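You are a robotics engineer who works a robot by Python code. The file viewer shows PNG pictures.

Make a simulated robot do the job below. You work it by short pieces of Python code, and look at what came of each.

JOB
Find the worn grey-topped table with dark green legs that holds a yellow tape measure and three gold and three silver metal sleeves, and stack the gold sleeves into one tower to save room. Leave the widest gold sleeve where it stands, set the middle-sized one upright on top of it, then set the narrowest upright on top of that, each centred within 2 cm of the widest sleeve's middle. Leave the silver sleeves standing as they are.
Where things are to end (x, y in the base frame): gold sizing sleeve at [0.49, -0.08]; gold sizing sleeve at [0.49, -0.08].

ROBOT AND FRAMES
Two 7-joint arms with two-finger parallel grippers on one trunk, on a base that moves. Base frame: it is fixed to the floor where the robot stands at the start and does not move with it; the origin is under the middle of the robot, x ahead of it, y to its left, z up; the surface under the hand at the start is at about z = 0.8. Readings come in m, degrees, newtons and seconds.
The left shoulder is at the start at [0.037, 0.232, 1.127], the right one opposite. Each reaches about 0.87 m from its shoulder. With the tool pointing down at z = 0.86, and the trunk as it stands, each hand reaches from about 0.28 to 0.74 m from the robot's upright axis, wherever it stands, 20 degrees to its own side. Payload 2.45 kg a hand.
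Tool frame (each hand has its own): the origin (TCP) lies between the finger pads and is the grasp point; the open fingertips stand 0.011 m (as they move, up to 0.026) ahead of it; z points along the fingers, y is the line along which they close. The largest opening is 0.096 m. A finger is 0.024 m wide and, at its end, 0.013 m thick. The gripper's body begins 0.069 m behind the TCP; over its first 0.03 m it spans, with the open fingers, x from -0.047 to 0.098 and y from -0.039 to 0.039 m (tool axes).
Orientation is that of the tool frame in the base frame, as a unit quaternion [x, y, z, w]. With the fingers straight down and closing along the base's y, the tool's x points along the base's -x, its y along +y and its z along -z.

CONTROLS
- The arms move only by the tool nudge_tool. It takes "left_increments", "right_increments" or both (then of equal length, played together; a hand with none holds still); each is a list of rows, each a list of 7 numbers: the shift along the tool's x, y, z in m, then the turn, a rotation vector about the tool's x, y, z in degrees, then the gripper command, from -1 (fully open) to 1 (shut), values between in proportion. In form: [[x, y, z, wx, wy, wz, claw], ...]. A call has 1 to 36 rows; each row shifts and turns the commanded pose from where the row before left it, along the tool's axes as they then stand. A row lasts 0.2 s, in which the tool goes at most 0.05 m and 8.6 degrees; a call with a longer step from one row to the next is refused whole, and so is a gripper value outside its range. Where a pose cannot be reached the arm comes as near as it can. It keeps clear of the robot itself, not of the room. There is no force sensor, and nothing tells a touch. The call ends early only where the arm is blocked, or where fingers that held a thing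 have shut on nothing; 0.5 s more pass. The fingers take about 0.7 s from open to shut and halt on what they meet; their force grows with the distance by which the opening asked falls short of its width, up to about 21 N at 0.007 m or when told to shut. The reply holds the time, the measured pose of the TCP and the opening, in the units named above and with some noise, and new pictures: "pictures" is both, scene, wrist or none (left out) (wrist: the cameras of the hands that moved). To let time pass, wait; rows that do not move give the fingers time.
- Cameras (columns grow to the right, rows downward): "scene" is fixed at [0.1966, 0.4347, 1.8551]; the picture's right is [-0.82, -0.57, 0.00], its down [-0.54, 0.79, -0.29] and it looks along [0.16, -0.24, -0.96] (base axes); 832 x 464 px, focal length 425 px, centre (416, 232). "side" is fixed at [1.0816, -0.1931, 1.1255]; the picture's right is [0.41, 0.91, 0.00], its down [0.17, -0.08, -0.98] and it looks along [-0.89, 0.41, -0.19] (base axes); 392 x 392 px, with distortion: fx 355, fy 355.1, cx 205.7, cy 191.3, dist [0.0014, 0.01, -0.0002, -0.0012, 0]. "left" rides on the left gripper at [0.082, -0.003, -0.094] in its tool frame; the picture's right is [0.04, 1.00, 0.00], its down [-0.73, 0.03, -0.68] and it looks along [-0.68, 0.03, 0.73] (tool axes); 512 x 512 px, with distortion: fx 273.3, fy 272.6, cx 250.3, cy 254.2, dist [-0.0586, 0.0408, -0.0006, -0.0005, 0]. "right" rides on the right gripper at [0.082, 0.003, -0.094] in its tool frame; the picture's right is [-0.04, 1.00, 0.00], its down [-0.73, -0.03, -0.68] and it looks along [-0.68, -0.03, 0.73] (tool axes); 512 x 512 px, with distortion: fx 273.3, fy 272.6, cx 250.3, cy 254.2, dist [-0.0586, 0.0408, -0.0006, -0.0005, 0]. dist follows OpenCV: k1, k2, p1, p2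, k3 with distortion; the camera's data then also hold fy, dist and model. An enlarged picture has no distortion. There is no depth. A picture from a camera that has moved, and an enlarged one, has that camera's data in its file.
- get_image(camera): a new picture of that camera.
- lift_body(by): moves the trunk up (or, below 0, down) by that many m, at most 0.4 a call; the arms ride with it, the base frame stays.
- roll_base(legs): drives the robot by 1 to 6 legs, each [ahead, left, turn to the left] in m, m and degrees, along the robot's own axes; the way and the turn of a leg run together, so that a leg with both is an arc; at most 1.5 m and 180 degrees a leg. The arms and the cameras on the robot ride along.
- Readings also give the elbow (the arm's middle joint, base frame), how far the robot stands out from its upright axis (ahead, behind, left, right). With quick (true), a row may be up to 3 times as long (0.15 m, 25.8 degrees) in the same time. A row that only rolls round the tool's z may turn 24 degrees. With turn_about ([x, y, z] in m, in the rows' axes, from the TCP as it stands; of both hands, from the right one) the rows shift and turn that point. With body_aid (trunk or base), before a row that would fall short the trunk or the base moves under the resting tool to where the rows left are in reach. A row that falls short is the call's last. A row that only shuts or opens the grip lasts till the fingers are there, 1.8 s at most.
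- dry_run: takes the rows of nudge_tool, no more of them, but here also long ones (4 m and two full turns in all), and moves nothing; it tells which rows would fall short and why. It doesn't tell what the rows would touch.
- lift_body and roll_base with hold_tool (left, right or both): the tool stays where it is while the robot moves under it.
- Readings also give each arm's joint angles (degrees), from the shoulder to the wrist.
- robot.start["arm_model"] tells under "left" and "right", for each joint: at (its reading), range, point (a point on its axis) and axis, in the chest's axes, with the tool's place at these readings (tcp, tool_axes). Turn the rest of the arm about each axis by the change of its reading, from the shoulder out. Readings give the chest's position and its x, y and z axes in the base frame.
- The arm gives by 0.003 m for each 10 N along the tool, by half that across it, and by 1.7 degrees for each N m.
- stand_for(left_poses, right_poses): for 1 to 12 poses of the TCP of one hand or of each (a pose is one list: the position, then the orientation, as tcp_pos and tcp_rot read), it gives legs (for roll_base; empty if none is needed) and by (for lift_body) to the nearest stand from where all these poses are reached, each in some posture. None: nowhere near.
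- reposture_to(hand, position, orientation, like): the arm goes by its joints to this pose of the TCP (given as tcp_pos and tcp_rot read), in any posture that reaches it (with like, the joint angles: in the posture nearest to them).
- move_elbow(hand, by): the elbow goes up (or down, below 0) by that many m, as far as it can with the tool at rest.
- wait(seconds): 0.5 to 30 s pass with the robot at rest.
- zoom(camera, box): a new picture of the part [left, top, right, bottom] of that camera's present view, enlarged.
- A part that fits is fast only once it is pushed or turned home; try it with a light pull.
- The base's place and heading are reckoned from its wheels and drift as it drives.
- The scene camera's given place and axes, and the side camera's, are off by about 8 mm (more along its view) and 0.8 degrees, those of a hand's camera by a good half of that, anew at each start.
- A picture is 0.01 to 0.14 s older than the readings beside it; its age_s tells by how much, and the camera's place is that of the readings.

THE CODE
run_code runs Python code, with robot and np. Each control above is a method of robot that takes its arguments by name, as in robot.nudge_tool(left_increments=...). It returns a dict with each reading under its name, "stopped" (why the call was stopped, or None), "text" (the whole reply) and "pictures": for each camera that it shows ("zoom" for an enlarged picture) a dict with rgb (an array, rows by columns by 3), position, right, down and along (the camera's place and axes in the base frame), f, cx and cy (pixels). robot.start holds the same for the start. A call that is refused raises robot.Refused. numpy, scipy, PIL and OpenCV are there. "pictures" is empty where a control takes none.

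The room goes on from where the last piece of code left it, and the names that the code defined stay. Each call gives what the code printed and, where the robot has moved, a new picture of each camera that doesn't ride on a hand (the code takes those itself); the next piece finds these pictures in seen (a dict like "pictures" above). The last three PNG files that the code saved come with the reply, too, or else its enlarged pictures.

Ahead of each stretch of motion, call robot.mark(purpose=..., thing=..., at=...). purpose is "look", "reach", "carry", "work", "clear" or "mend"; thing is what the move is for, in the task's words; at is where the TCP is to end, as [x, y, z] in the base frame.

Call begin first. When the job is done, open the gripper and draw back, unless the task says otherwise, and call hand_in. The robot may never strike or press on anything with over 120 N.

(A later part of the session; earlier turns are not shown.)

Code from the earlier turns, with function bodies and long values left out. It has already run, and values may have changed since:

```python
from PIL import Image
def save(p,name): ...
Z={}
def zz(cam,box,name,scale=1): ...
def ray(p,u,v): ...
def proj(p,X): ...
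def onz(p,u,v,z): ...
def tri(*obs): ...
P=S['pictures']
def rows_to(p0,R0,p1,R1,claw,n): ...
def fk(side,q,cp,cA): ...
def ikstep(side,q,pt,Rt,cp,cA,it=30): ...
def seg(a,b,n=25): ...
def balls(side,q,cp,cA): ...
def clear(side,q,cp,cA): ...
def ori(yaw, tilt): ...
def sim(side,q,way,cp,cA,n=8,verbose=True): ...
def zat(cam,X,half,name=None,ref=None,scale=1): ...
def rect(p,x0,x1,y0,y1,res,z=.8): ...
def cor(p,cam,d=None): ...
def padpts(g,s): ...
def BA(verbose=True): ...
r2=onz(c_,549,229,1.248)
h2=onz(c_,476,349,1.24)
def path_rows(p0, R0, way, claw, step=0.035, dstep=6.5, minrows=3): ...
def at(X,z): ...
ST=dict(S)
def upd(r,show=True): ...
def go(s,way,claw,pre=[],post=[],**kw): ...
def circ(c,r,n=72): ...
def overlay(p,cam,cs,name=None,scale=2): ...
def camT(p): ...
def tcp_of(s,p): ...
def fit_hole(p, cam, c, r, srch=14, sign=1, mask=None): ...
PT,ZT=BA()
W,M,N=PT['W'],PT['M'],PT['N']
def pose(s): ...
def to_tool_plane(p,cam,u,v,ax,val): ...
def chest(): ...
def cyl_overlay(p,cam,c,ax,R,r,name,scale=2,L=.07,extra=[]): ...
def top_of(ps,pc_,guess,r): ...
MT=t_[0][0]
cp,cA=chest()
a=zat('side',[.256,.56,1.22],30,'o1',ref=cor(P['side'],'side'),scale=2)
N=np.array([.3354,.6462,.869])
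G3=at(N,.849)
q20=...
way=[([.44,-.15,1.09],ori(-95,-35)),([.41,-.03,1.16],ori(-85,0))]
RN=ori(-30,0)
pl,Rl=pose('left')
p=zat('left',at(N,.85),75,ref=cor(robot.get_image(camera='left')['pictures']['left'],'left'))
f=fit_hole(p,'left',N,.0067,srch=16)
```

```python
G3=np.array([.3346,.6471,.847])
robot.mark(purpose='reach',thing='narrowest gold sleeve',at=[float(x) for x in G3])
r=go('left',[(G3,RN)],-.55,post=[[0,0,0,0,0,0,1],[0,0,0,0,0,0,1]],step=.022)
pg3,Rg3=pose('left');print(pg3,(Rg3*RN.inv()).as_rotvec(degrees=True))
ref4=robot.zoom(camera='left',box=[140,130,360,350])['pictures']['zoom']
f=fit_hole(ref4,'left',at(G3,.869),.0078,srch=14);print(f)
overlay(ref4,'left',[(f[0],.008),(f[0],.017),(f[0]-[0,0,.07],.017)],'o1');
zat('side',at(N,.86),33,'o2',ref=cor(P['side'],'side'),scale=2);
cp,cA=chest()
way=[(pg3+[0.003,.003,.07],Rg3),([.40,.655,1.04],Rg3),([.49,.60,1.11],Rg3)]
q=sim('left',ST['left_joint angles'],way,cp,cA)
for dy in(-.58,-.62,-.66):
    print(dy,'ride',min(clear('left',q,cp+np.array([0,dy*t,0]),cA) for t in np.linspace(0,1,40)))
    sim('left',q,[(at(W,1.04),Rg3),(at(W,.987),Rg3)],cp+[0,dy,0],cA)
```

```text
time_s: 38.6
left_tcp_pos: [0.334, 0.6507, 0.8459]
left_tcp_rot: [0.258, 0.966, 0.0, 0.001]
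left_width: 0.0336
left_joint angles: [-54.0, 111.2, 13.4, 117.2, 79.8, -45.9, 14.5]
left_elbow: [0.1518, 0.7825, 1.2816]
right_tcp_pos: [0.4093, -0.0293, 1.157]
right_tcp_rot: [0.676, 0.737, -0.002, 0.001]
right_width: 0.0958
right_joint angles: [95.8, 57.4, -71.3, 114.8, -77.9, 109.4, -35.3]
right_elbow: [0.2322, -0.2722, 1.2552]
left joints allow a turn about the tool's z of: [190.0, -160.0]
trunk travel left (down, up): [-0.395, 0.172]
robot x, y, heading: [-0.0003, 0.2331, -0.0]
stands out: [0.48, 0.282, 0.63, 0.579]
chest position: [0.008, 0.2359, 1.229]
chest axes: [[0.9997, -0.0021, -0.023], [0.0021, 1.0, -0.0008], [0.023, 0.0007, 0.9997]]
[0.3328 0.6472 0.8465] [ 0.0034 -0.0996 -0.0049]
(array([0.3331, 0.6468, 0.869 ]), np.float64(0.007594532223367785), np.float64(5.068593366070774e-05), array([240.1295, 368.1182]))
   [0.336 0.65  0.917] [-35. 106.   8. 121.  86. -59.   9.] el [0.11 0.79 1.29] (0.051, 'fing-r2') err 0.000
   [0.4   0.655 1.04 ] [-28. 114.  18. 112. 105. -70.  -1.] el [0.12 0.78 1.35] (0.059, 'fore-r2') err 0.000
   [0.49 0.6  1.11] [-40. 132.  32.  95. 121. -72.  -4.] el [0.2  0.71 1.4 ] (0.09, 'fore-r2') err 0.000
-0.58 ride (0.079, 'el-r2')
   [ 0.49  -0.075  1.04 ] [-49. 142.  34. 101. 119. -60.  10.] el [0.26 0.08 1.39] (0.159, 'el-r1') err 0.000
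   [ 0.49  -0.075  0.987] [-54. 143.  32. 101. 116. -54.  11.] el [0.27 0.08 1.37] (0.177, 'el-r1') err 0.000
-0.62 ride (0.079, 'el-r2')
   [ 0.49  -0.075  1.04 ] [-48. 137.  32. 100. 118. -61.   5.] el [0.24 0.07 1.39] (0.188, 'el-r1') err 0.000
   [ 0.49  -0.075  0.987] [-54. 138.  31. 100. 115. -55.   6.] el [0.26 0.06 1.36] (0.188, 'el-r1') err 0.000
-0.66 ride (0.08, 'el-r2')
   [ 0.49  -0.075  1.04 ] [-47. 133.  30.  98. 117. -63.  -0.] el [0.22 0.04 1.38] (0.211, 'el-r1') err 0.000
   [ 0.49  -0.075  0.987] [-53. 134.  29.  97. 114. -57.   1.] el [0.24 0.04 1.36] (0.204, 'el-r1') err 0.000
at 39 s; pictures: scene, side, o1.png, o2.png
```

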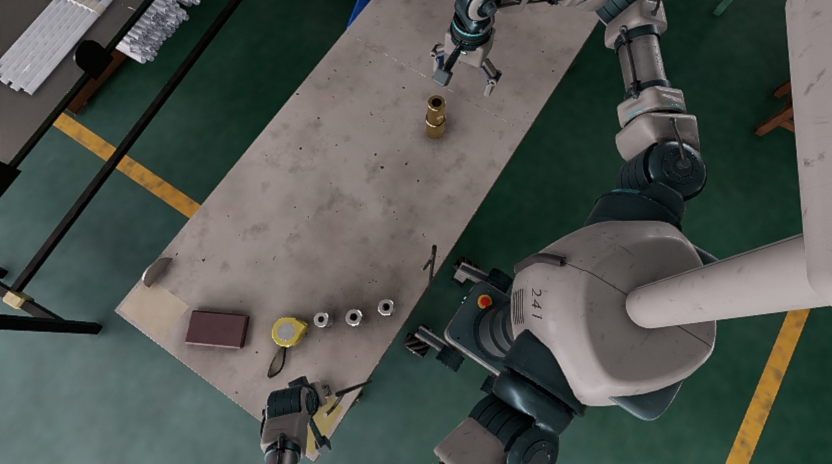

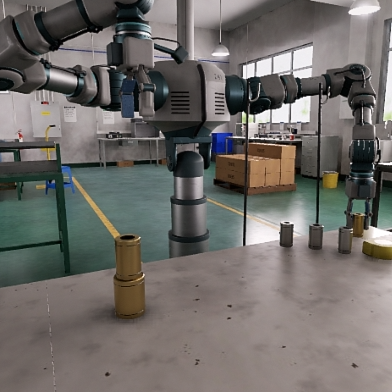

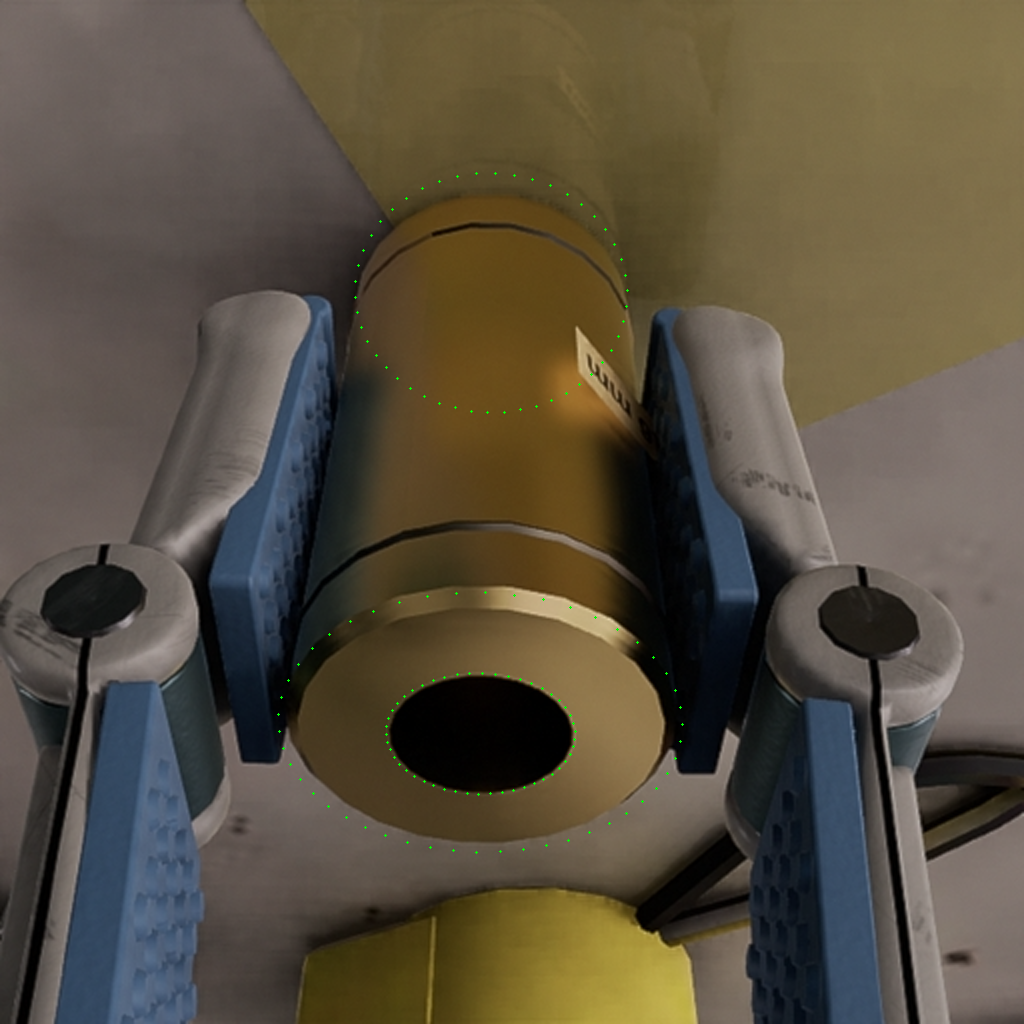

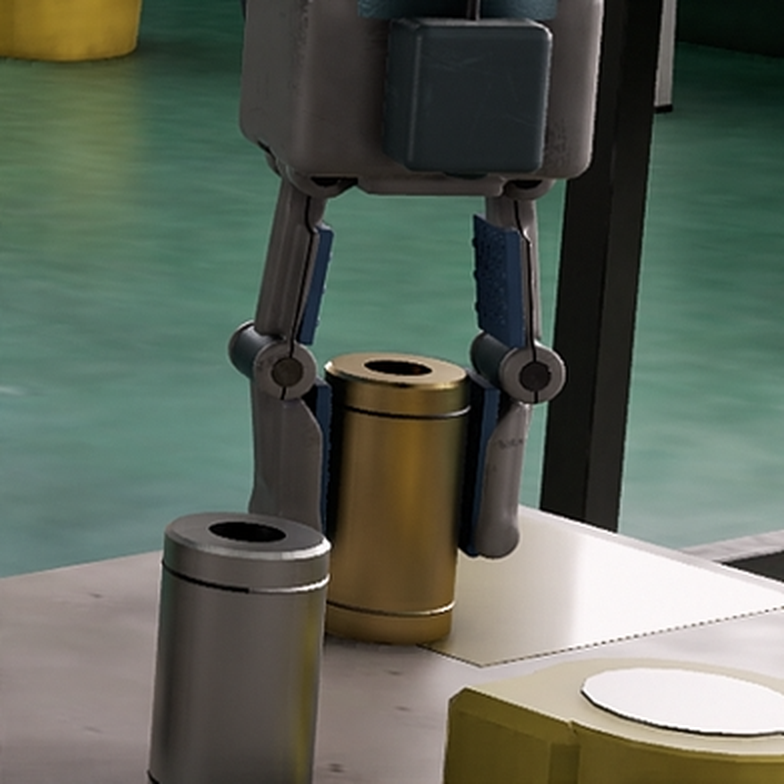

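```python
top_t=Rg3.inv().apply(f[0]-pg3);print(top_t)
PL3=MT+[0,0,.07]-Rg3.apply(top_t)
robot.mark(purpose='carry',thing='narrowest gold sleeve',at=[float(x) for x in PL3])
def slip():
    p=robot.zoom(camera='left',box=[140,130,360,350])['pictures']['zoom'];t,R=tcp_of('left',p)
    c=t+R.apply(top_t);g=fit_hole(p,'left',c,.0076,srch=14)
    Image.fromarray(np.hstack([ref4['rgb'],p['rgb']])).resize((1536,768),Image.LANCZOS).save('l.png')
    d=np.linalg.norm(g[3]-f[3]);print('bore px shift',d,g[1:3],ST['left_width']);return d
r=go('left',[(pg3+[0,0,.02],Rg3)],1,step=.01)
assert slip()<3 and ST['left_width']>.028
r=go('left',[(pg3+[0.003,.003,.07],Rg3),([.40,.655,1.04],Rg3),([.49,.60,1.11],Rg3)],1,step=.02)
slip()
cp,cA=chest()
print([min(clear(s,ST[s+'_joint angles'],cp+np.array([0,-.64*t,0]),cA) for t in np.linspace(0,1,40)) for s in('left','right')])
```

```text
[-0.0004 -0.0001 -0.0225]
time_s: 39.9
left_tcp_pos: [0.3336, 0.6502, 0.8658]
left_tcp_rot: [0.258, 0.966, 0.0, 0.0]
left_width: 0.0336
left_joint angles: [-48.6, 108.7, 12.2, 119.1, 80.9, -50.3, 12.9]
left_elbow: [0.1326, 0.7902, 1.2846]
right_tcp_pos: [0.4099, -0.0287, 1.1579]
right_tcp_rot: [0.676, 0.737, -0.002, 0.0]
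right_width: 0.0958
right_joint angles: [95.8, 57.4, -71.3, 114.8, -77.9, 109.4, -35.3]
right_elbow: [0.2316, -0.2733, 1.2522]
left joints allow a turn about the tool's z of: [180.0, -160.0]
trunk travel left (down, up): [-0.395, 0.172]
robot x, y, heading: [-0.0002, 0.2331, -0.0]
stands out: [0.48, 0.283, 0.635, 0.579]
chest position: [0.0084, 0.2357, 1.2281]
chest axes: [[0.9997, -0.0021, -0.0234], [0.0021, 1.0, -0.0011], [0.0234, 0.0011, 0.9997]]
bore px shift 0.15320931425848264 (np.float64(0.007587324976894231), np.float64(4.8558055406836e-05)) 0.0336
time_s: 43.8
left_tcp_pos: [0.4904, 0.6, 1.1111]
left_tcp_rot: [0.258, 0.966, 0.001, 0.003]
left_width: 0.0336
left_joint angles: [-38.1, 131.7, 31.4, 96.0, 120.4, -72.6, -3.6]
left_elbow: [0.1975, 0.714, 1.3989]
right_tcp_pos: [0.4098, -0.0294, 1.1575]
right_tcp_rot: [0.676, 0.737, -0.002, 0.001]
right_width: 0.0958
right_joint angles: [95.8, 57.5, -71.3, 115.0, -77.8, 109.4, -35.2]
right_elbow: [0.2318, -0.2723, 1.2574]
left joints allow a turn about the tool's z of: [170.0, -180.0]
trunk travel left (down, up): [-0.395, 0.172]
robot x, y, heading: [-0.0002, 0.2331, -0.0]
stands out: [0.54, 0.282, 0.56, 0.58]
chest position: [0.0092, 0.2356, 1.2278]
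chest axes: [[0.9997, -0.002, -0.0242], [0.002, 1.0, -0.0005], [0.0242, 0.0005, 0.9997]]
bore px shift 0.2638279771327579 (np.float64(0.007597351026493044), np.float64(5.603739113636298e-05)) 0.0336
[(0.082, 'el-r2'), (0.249, 'cam-r1')]
at 44 s; pictures: scene, side, l.png
```

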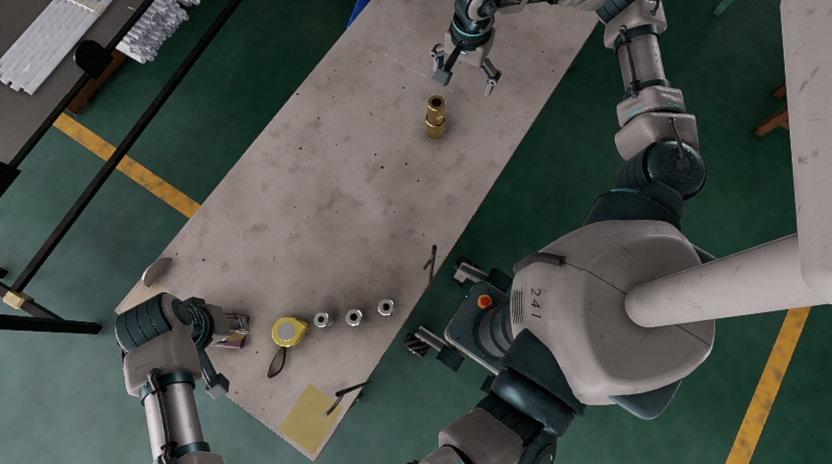

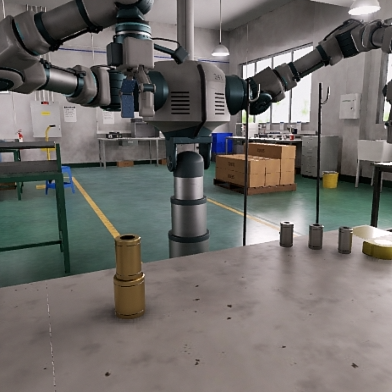

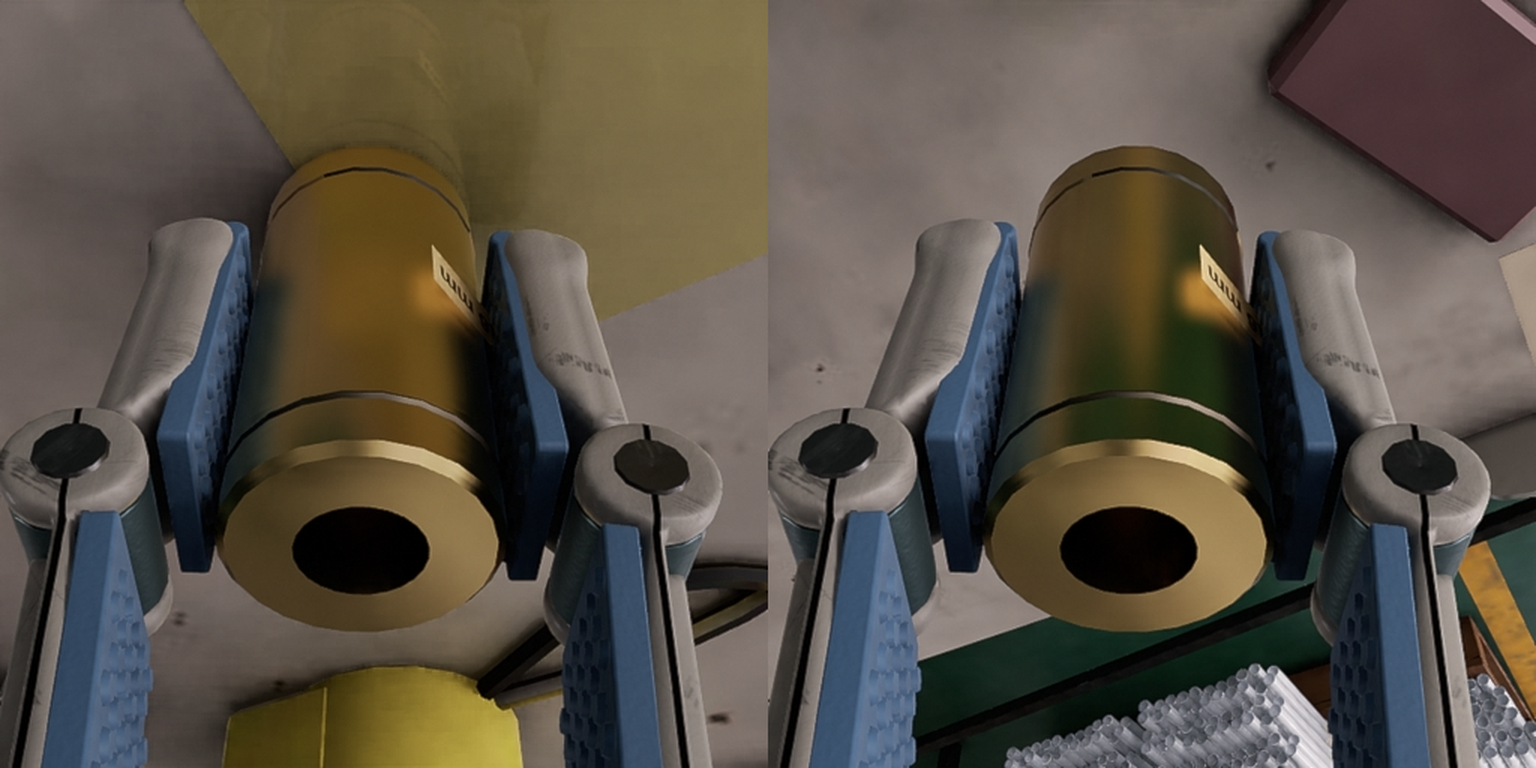

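```python
robot.mark(purpose='carry',thing='narrowest gold sleeve',at=[float(x) for x in PL3])
r=upd(robot.roll_base(legs=[[0,-.63,0]]))
assert r['stopped'] is None and slip()<3
pl,Rl=pose('left');top=pl+Rl.apply(top_t);print(top)
sim('left',ST['left_joint angles'],[(PL3+[0,0,.02],Rg3),(PL3,Rg3)],*chest())
p=zat('side',top-[0,0,.03],40,ref=cor(P['side'],'side'));Z['sN1']=p;cyl_overlay(p,'side',top-[0,0,.035],[0,0,1],.017,.008,'o1',2)
ref=robot.get_image(camera='left')['pictures']['left']
p=zat('left',MT,60,ref=cor(ref,'left'));Z['lT']=p;overlay(p,'left',[(MT,.013),(MT,.022),(W,.027)],'o2');
```

```text
time_s: 47.5
left_tcp_pos: [0.4928, -0.0375, 1.1102]
left_tcp_rot: [0.264, 0.965, -0.001, 0.002]
left_width: 0.0336
left_joint angles: [-38.2, 131.6, 31.4, 95.7, 120.5, -72.7, -3.8]
left_elbow: [0.1978, 0.0746, 1.3976]
right_tcp_pos: [0.404, -0.6682, 1.1582]
right_tcp_rot: [0.679, 0.735, -0.002, 0.001]
right_width: 0.0958
right_joint angles: [95.9, 57.3, -71.3, 115.0, -77.8, 109.4, -35.0]
right_elbow: [0.224, -0.9086, 1.2565]
trunk travel left (down, up): [-0.396, 0.171]
robot x, y, heading: [-0.003, -0.4007, -0.7]
stands out: [0.54, 0.278, 0.561, 0.578]
chest position: [0.0063, -0.3994, 1.2283]
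chest axes: [[0.9996, -0.0126, -0.0241], [0.0126, 0.9999, -0.0014], [0.0241, 0.0011, 0.9997]]
bore px shift 0.36612511528789354 (np.float64(0.007621094889750041), np.float64(5.336240865367204e-05)) 0.0336
[ 0.4903 -0.0396  1.1319]
   [ 0.49  -0.074  1.008] [-50. 136.  30.  99. 115. -58.   4.] el [0.24 0.06 1.37] (0.195, 'el-r1') err 0.000
   [ 0.49  -0.074  0.988] [-53. 136.  30.  99. 114. -56.   4.] el [0.25 0.06 1.36] (0.193, 'el-r1') err 0.000
at 48 s; pictures: scene, side, l.png, o1.png, o2.png
```

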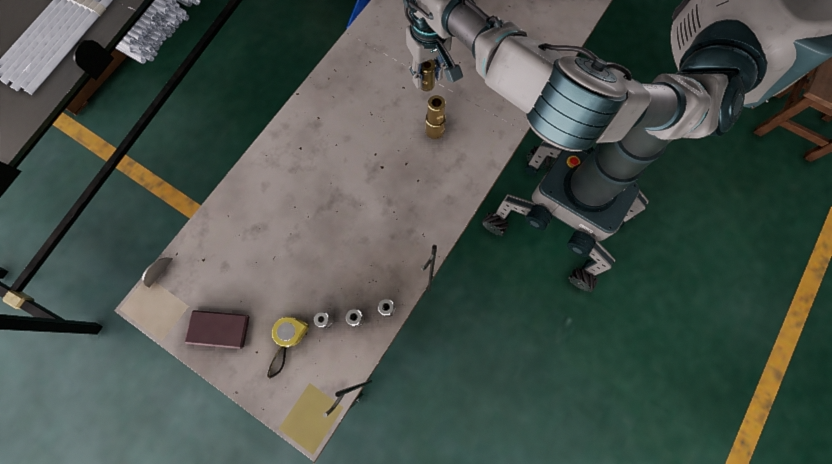

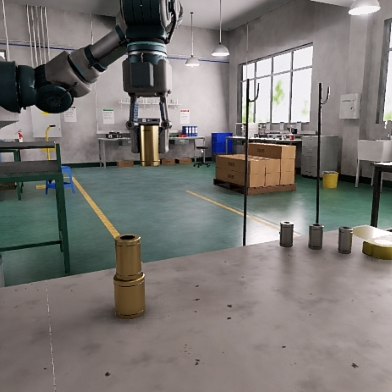

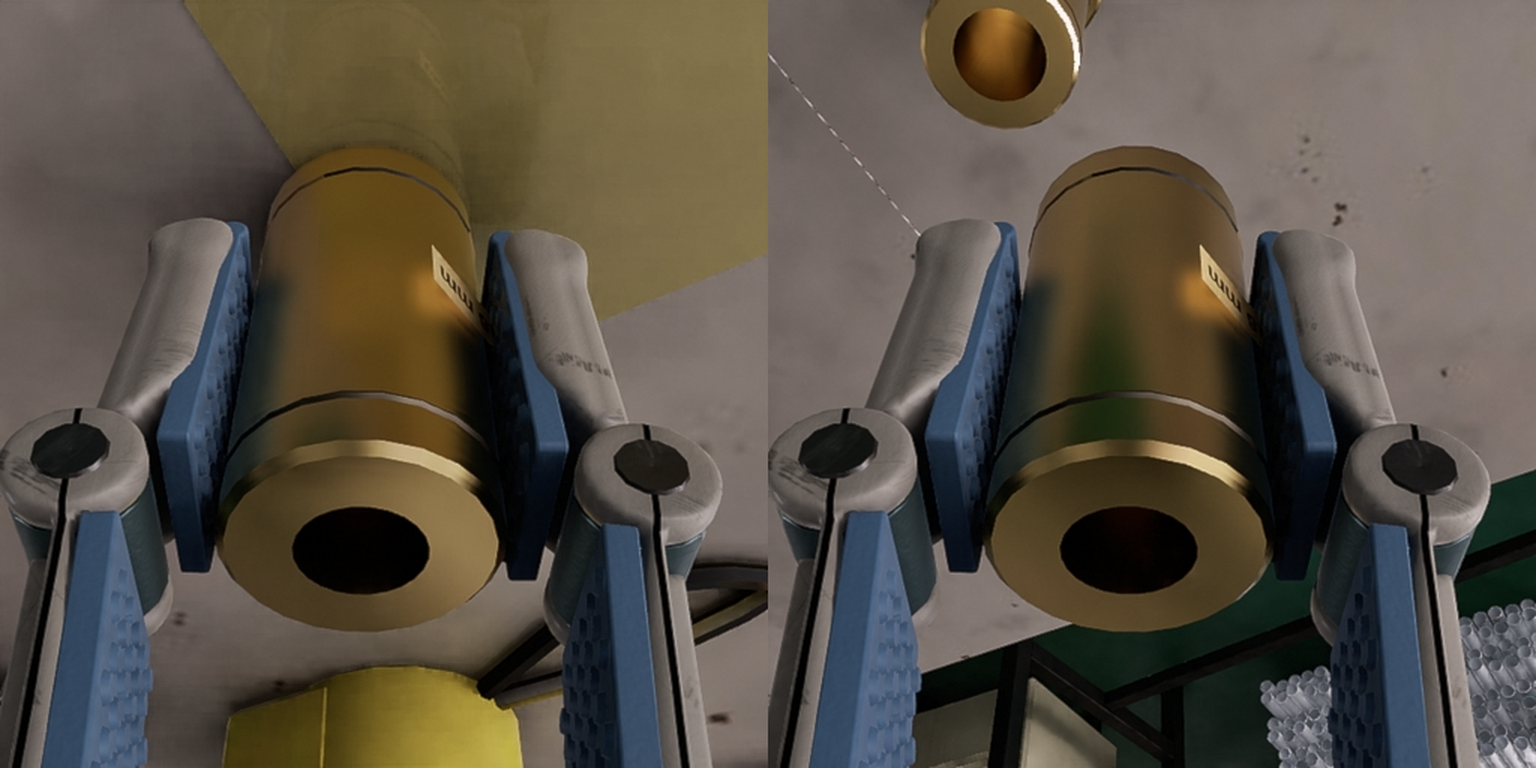

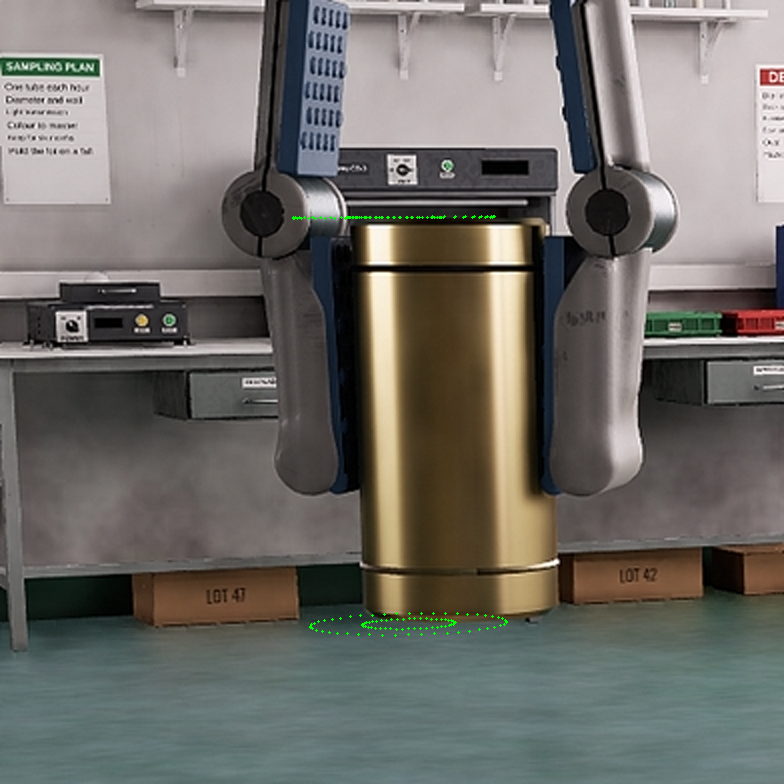

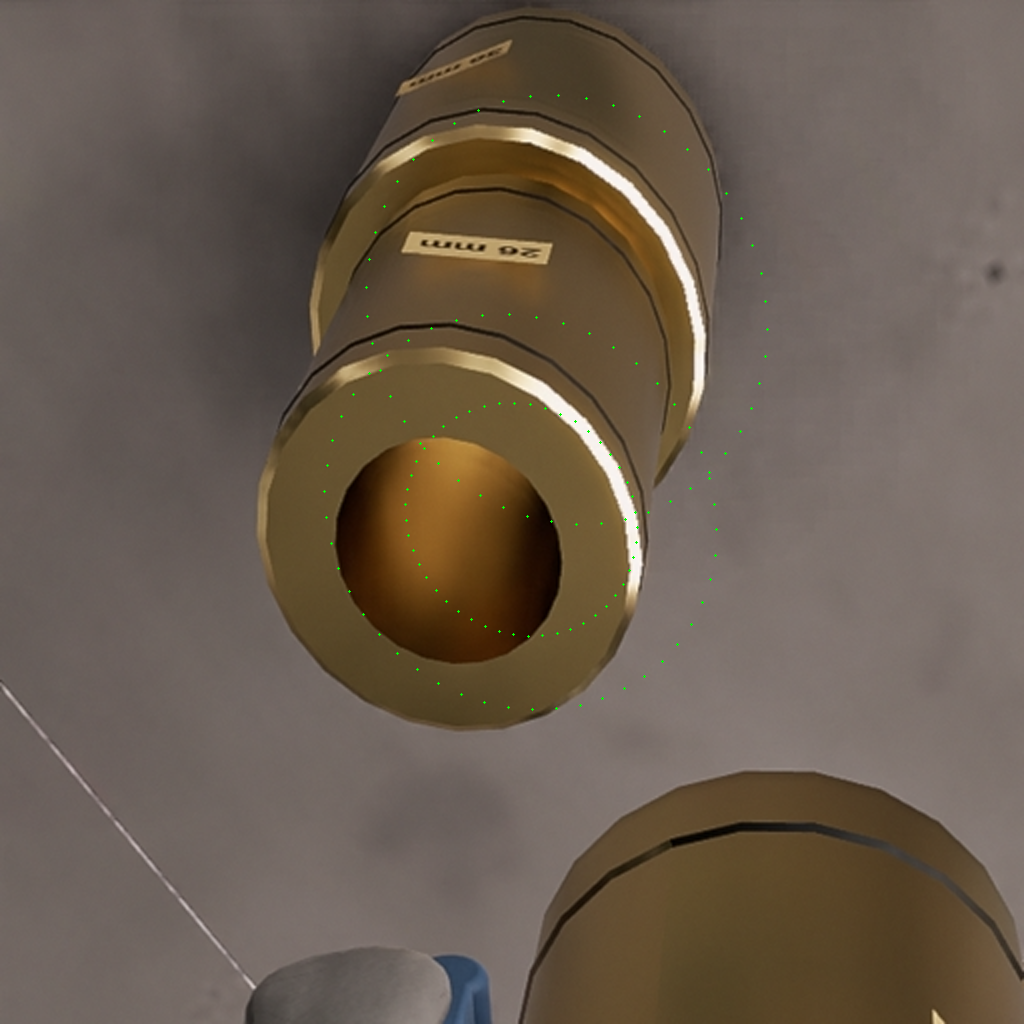

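```python
g0=onz(cor(Z['lT'],'left'),448/2,550/2,MT[2]);g=fit_hole(Z['lT'],'left',g0,.0128,srch=5);print(g0,g)
MTo=g[0];pl,Rl=pose('left');RP3=ori(-30.6,0)
PL3=MTo+[0,0,.046]-RP3.apply([-.0008,-.0001,0]);print(PL3)
robot.mark(purpose='carry',thing='narrowest gold sleeve',at=[float(x) for x in PL3])
r=go('left',[(PL3+[0,.004,.05],RP3),(PL3+[0,0,.012],RP3)],1,step=.02)
slip();pl,Rl=pose('left');print(pl-PL3,(Rl*RP3.inv()).as_rotvec(degrees=True))
c=MT+(pl-PL3)+[0,0,.034]
p=zat('side',MT+[0,0,.02],42,ref=cor(P['side'],'side'));Z['sN2']=p;cyl_overlay(p,'side',c,[0,0,1],.0165,.008,'o1',2.5,L=.068,extra=[(MT,.013),(MT,.022)])
p=zat('scene',MT+[0,0,.02],38,ref=cor(P['scene'],'scene'));Z['cN2']=p;cyl_overlay(p,'scene',c,[0,0,1],.0165,.008,'o2',2,L=.068,extra=[(MT,.022)])
```

```text
[ 0.4886 -0.0838  0.9403] (array([ 0.489 , -0.0842,  0.9403]), np.float64(0.01266731938851997), np.float64(7.03939531443952e-05), array([223.8722, 277.0545]))
[ 0.4884 -0.0837  0.9863]
time_s: 49.7
left_tcp_pos: [0.4925, -0.0845, 0.9997]
left_tcp_rot: [0.264, 0.965, 0.0, 0.002]
left_width: 0.0336
left_joint angles: [-50.7, 136.4, 30.4, 100.4, 114.7, -57.2, 5.4]
left_elbow: [0.2459, 0.0539, 1.367]
right_tcp_pos: [0.4042, -0.6708, 1.1578]
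right_tcp_rot: [0.679, 0.734, -0.002, 0.001]
right_width: 0.0958
right_joint angles: [95.8, 57.5, -71.2, 115.0, -77.8, 109.4, -35.1]
right_elbow: [0.2201, -0.9088, 1.2573]
left joints allow a turn about the tool's z of: [180.0, -170.0]
trunk travel left (down, up): [-0.396, 0.171]
robot x, y, heading: [-0.003, -0.4011, -0.7]
stands out: [0.545, 0.278, 0.54, 0.58]
chest position: [0.0071, -0.4012, 1.2277]
chest axes: [[0.9996, -0.0125, -0.0242], [0.0125, 0.9999, -0.0004], [0.0242, 0.0001, 0.9997]]
bore px shift 0.316966438585758 (np.float64(0.00763076044304283), np.float64(5.348224330046104e-05)) 0.0336
[ 0.0022 -0.0036  0.0118] [-0.1374 -0.2668 -0.0556]
at 50 s; pictures: scene, side, l.png, o1.png, o2.png
```

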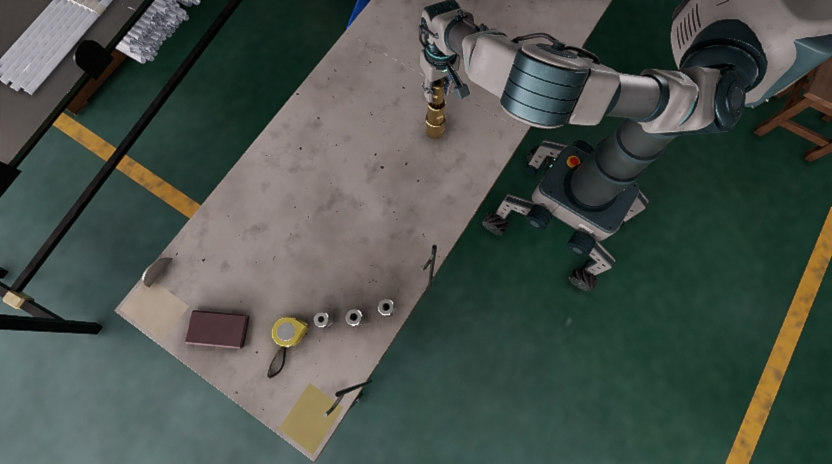

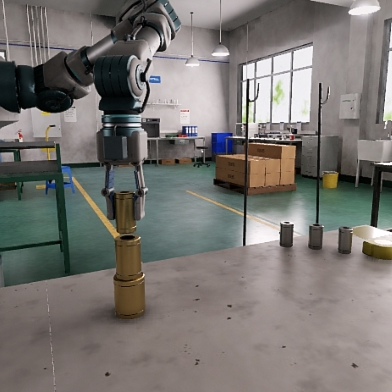

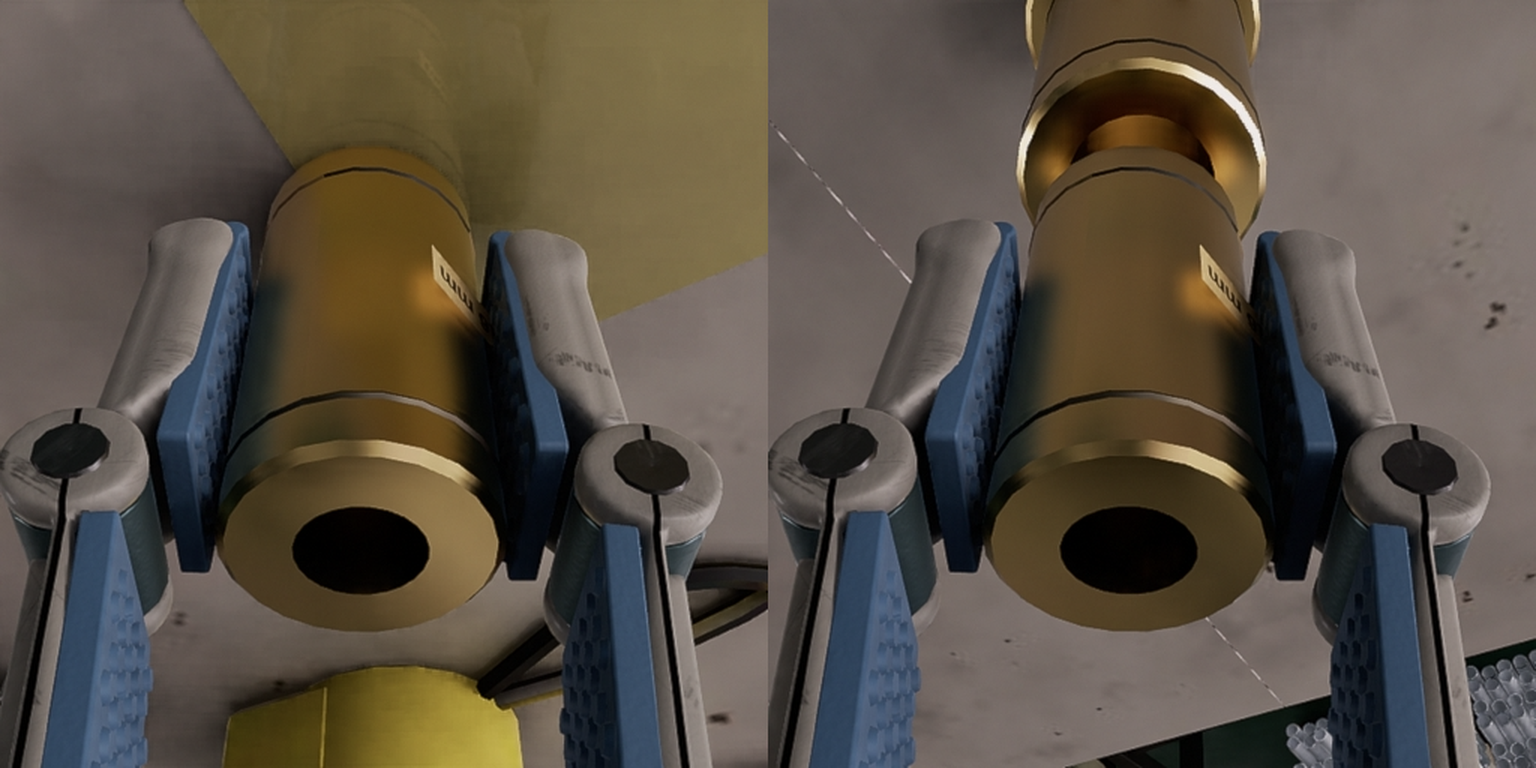

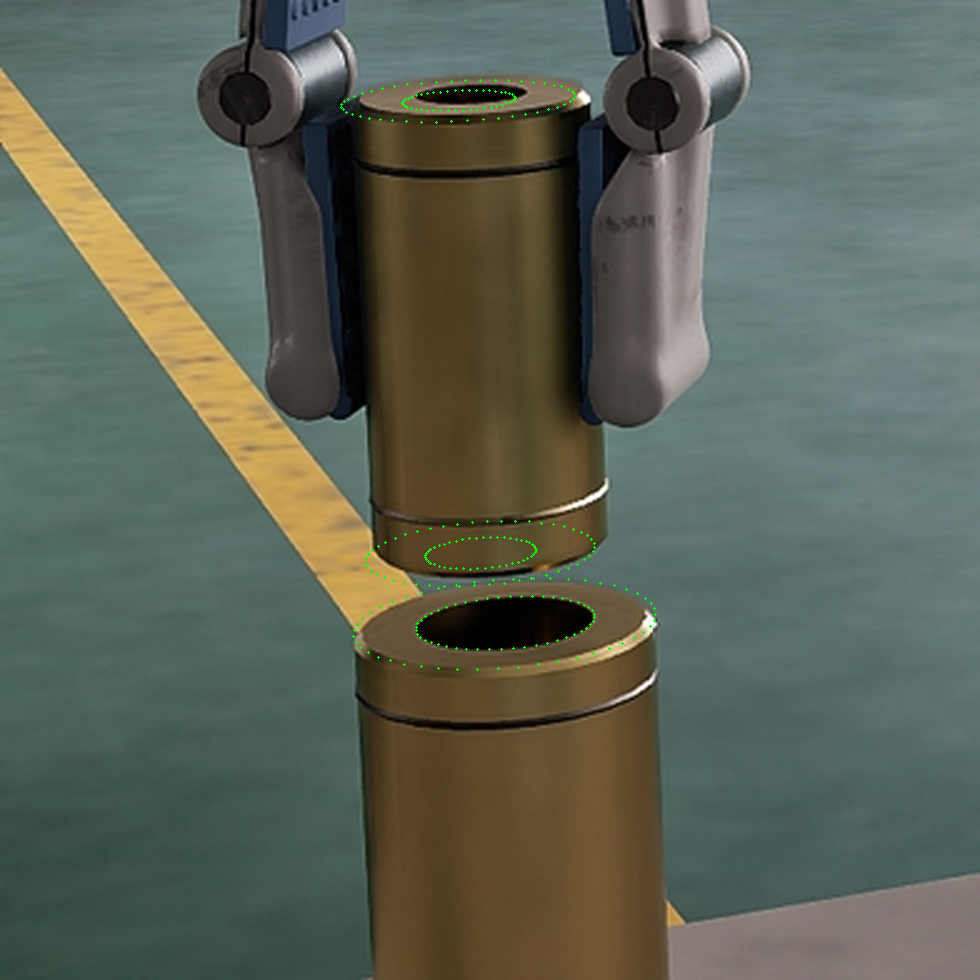

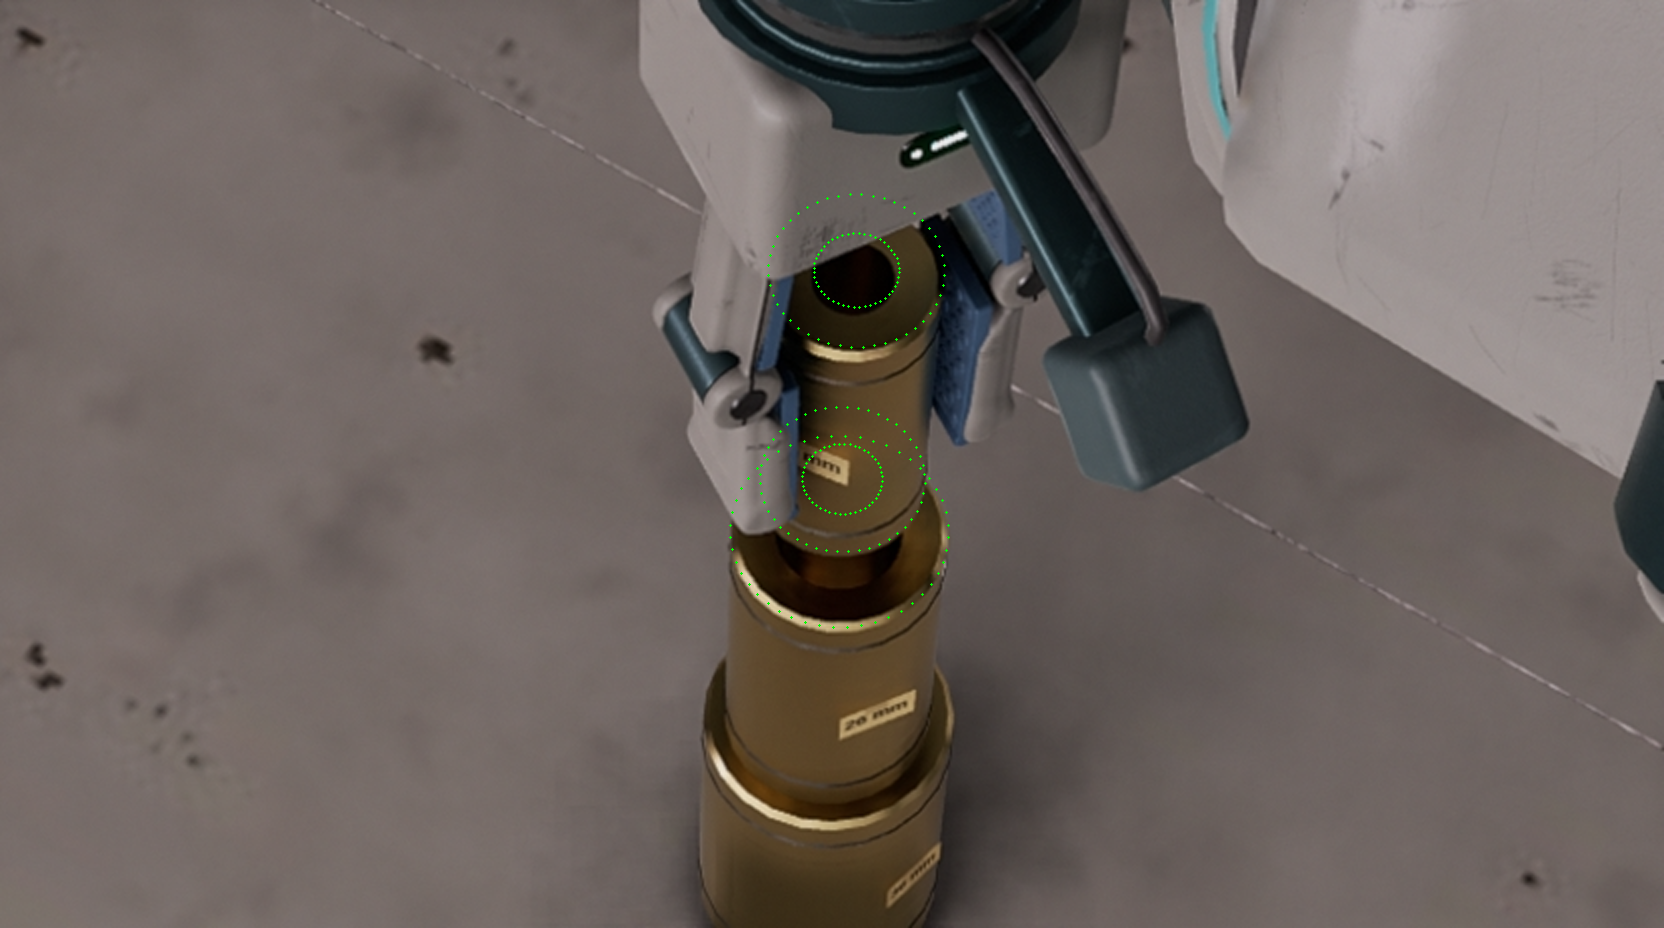

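```python
tp,e=tri((cor(Z['sN2'],'side'),471.5/2.5,94/2.5),(cor(Z['cN2'],'scene'),854/2,278/2));print(tp,e,tp-MT)
dl=np.r_[.6*(MT-tp)[:2],-.013]
robot.mark(purpose='carry',thing='narrowest gold sleeve',at=[float(x) for x in pl+dl])
r=go('left',[(pl+dl*[1,1,.6],Rl),(pl+dl,Rl)],1,step=.005)
slip();p2,R2=pose('left');print(dl,p2-pl,(R2*RP3.inv()).as_rotvec(degrees=True))
c=MT+[0,0,.034]
p=zat('side',MT+[0,0,.02],42,ref=cor(P['side'],'side'));Z['sN3']=p;cyl_overlay(p,'side',c,[0,0,1],.0165,.008,'o1',2.5,L=.068,extra=[(MT,.022)])
p=zat('scene',MT+[0,0,.02],38,ref=cor(P['scene'],'scene'));Z['cN3']=p;overlay(p,'scene',[(MT+[0,0,.068],.008)],'o2',2);
```

```text
[ 0.4915 -0.0764  1.0207] [0.0, 0.0] [ 0.0014 -0.0015  0.0804]
time_s: 50.9
left_tcp_pos: [0.4899, -0.0849, 0.986]
left_tcp_rot: [0.263, 0.965, 0.0, 0.003]
left_width: 0.0336
left_joint angles: [-52.0, 136.5, 30.0, 100.6, 113.7, -55.6, 6.0]
left_elbow: [0.2488, 0.0522, 1.3641]
right_tcp_pos: [0.4042, -0.6708, 1.1578]
right_tcp_rot: [0.679, 0.734, -0.002, 0.001]
right_width: 0.0958
right_joint angles: [95.8, 57.5, -71.2, 115.0, -77.8, 109.4, -35.1]
right_elbow: [0.2201, -0.9088, 1.2573]
left joints allow a turn about the tool's z of: [180.0, -170.0]
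trunk travel left (down, up): [-0.396, 0.171]
robot x, y, heading: [-0.003, -0.4011, -0.7]
stands out: [0.544, 0.278, 0.54, 0.58]
chest position: [0.0071, -0.4012, 1.2277]
chest axes: [[0.9996, -0.0125, -0.0242], [0.0125, 0.9999, -0.0004], [0.0242, 0.0001, 0.9997]]
bore px shift 0.2569471695580038 (np.float64(0.007595415303884318), np.float64(6.602817524500783e-05)) 0.0336
[-0.0008  0.0009 -0.013 ] [-0.002   0.0007 -0.0126] [-0.0344 -0.1648 -0.0574]
at 51 s; pictures: scene, side, l.png, o1.png, o2.png
```

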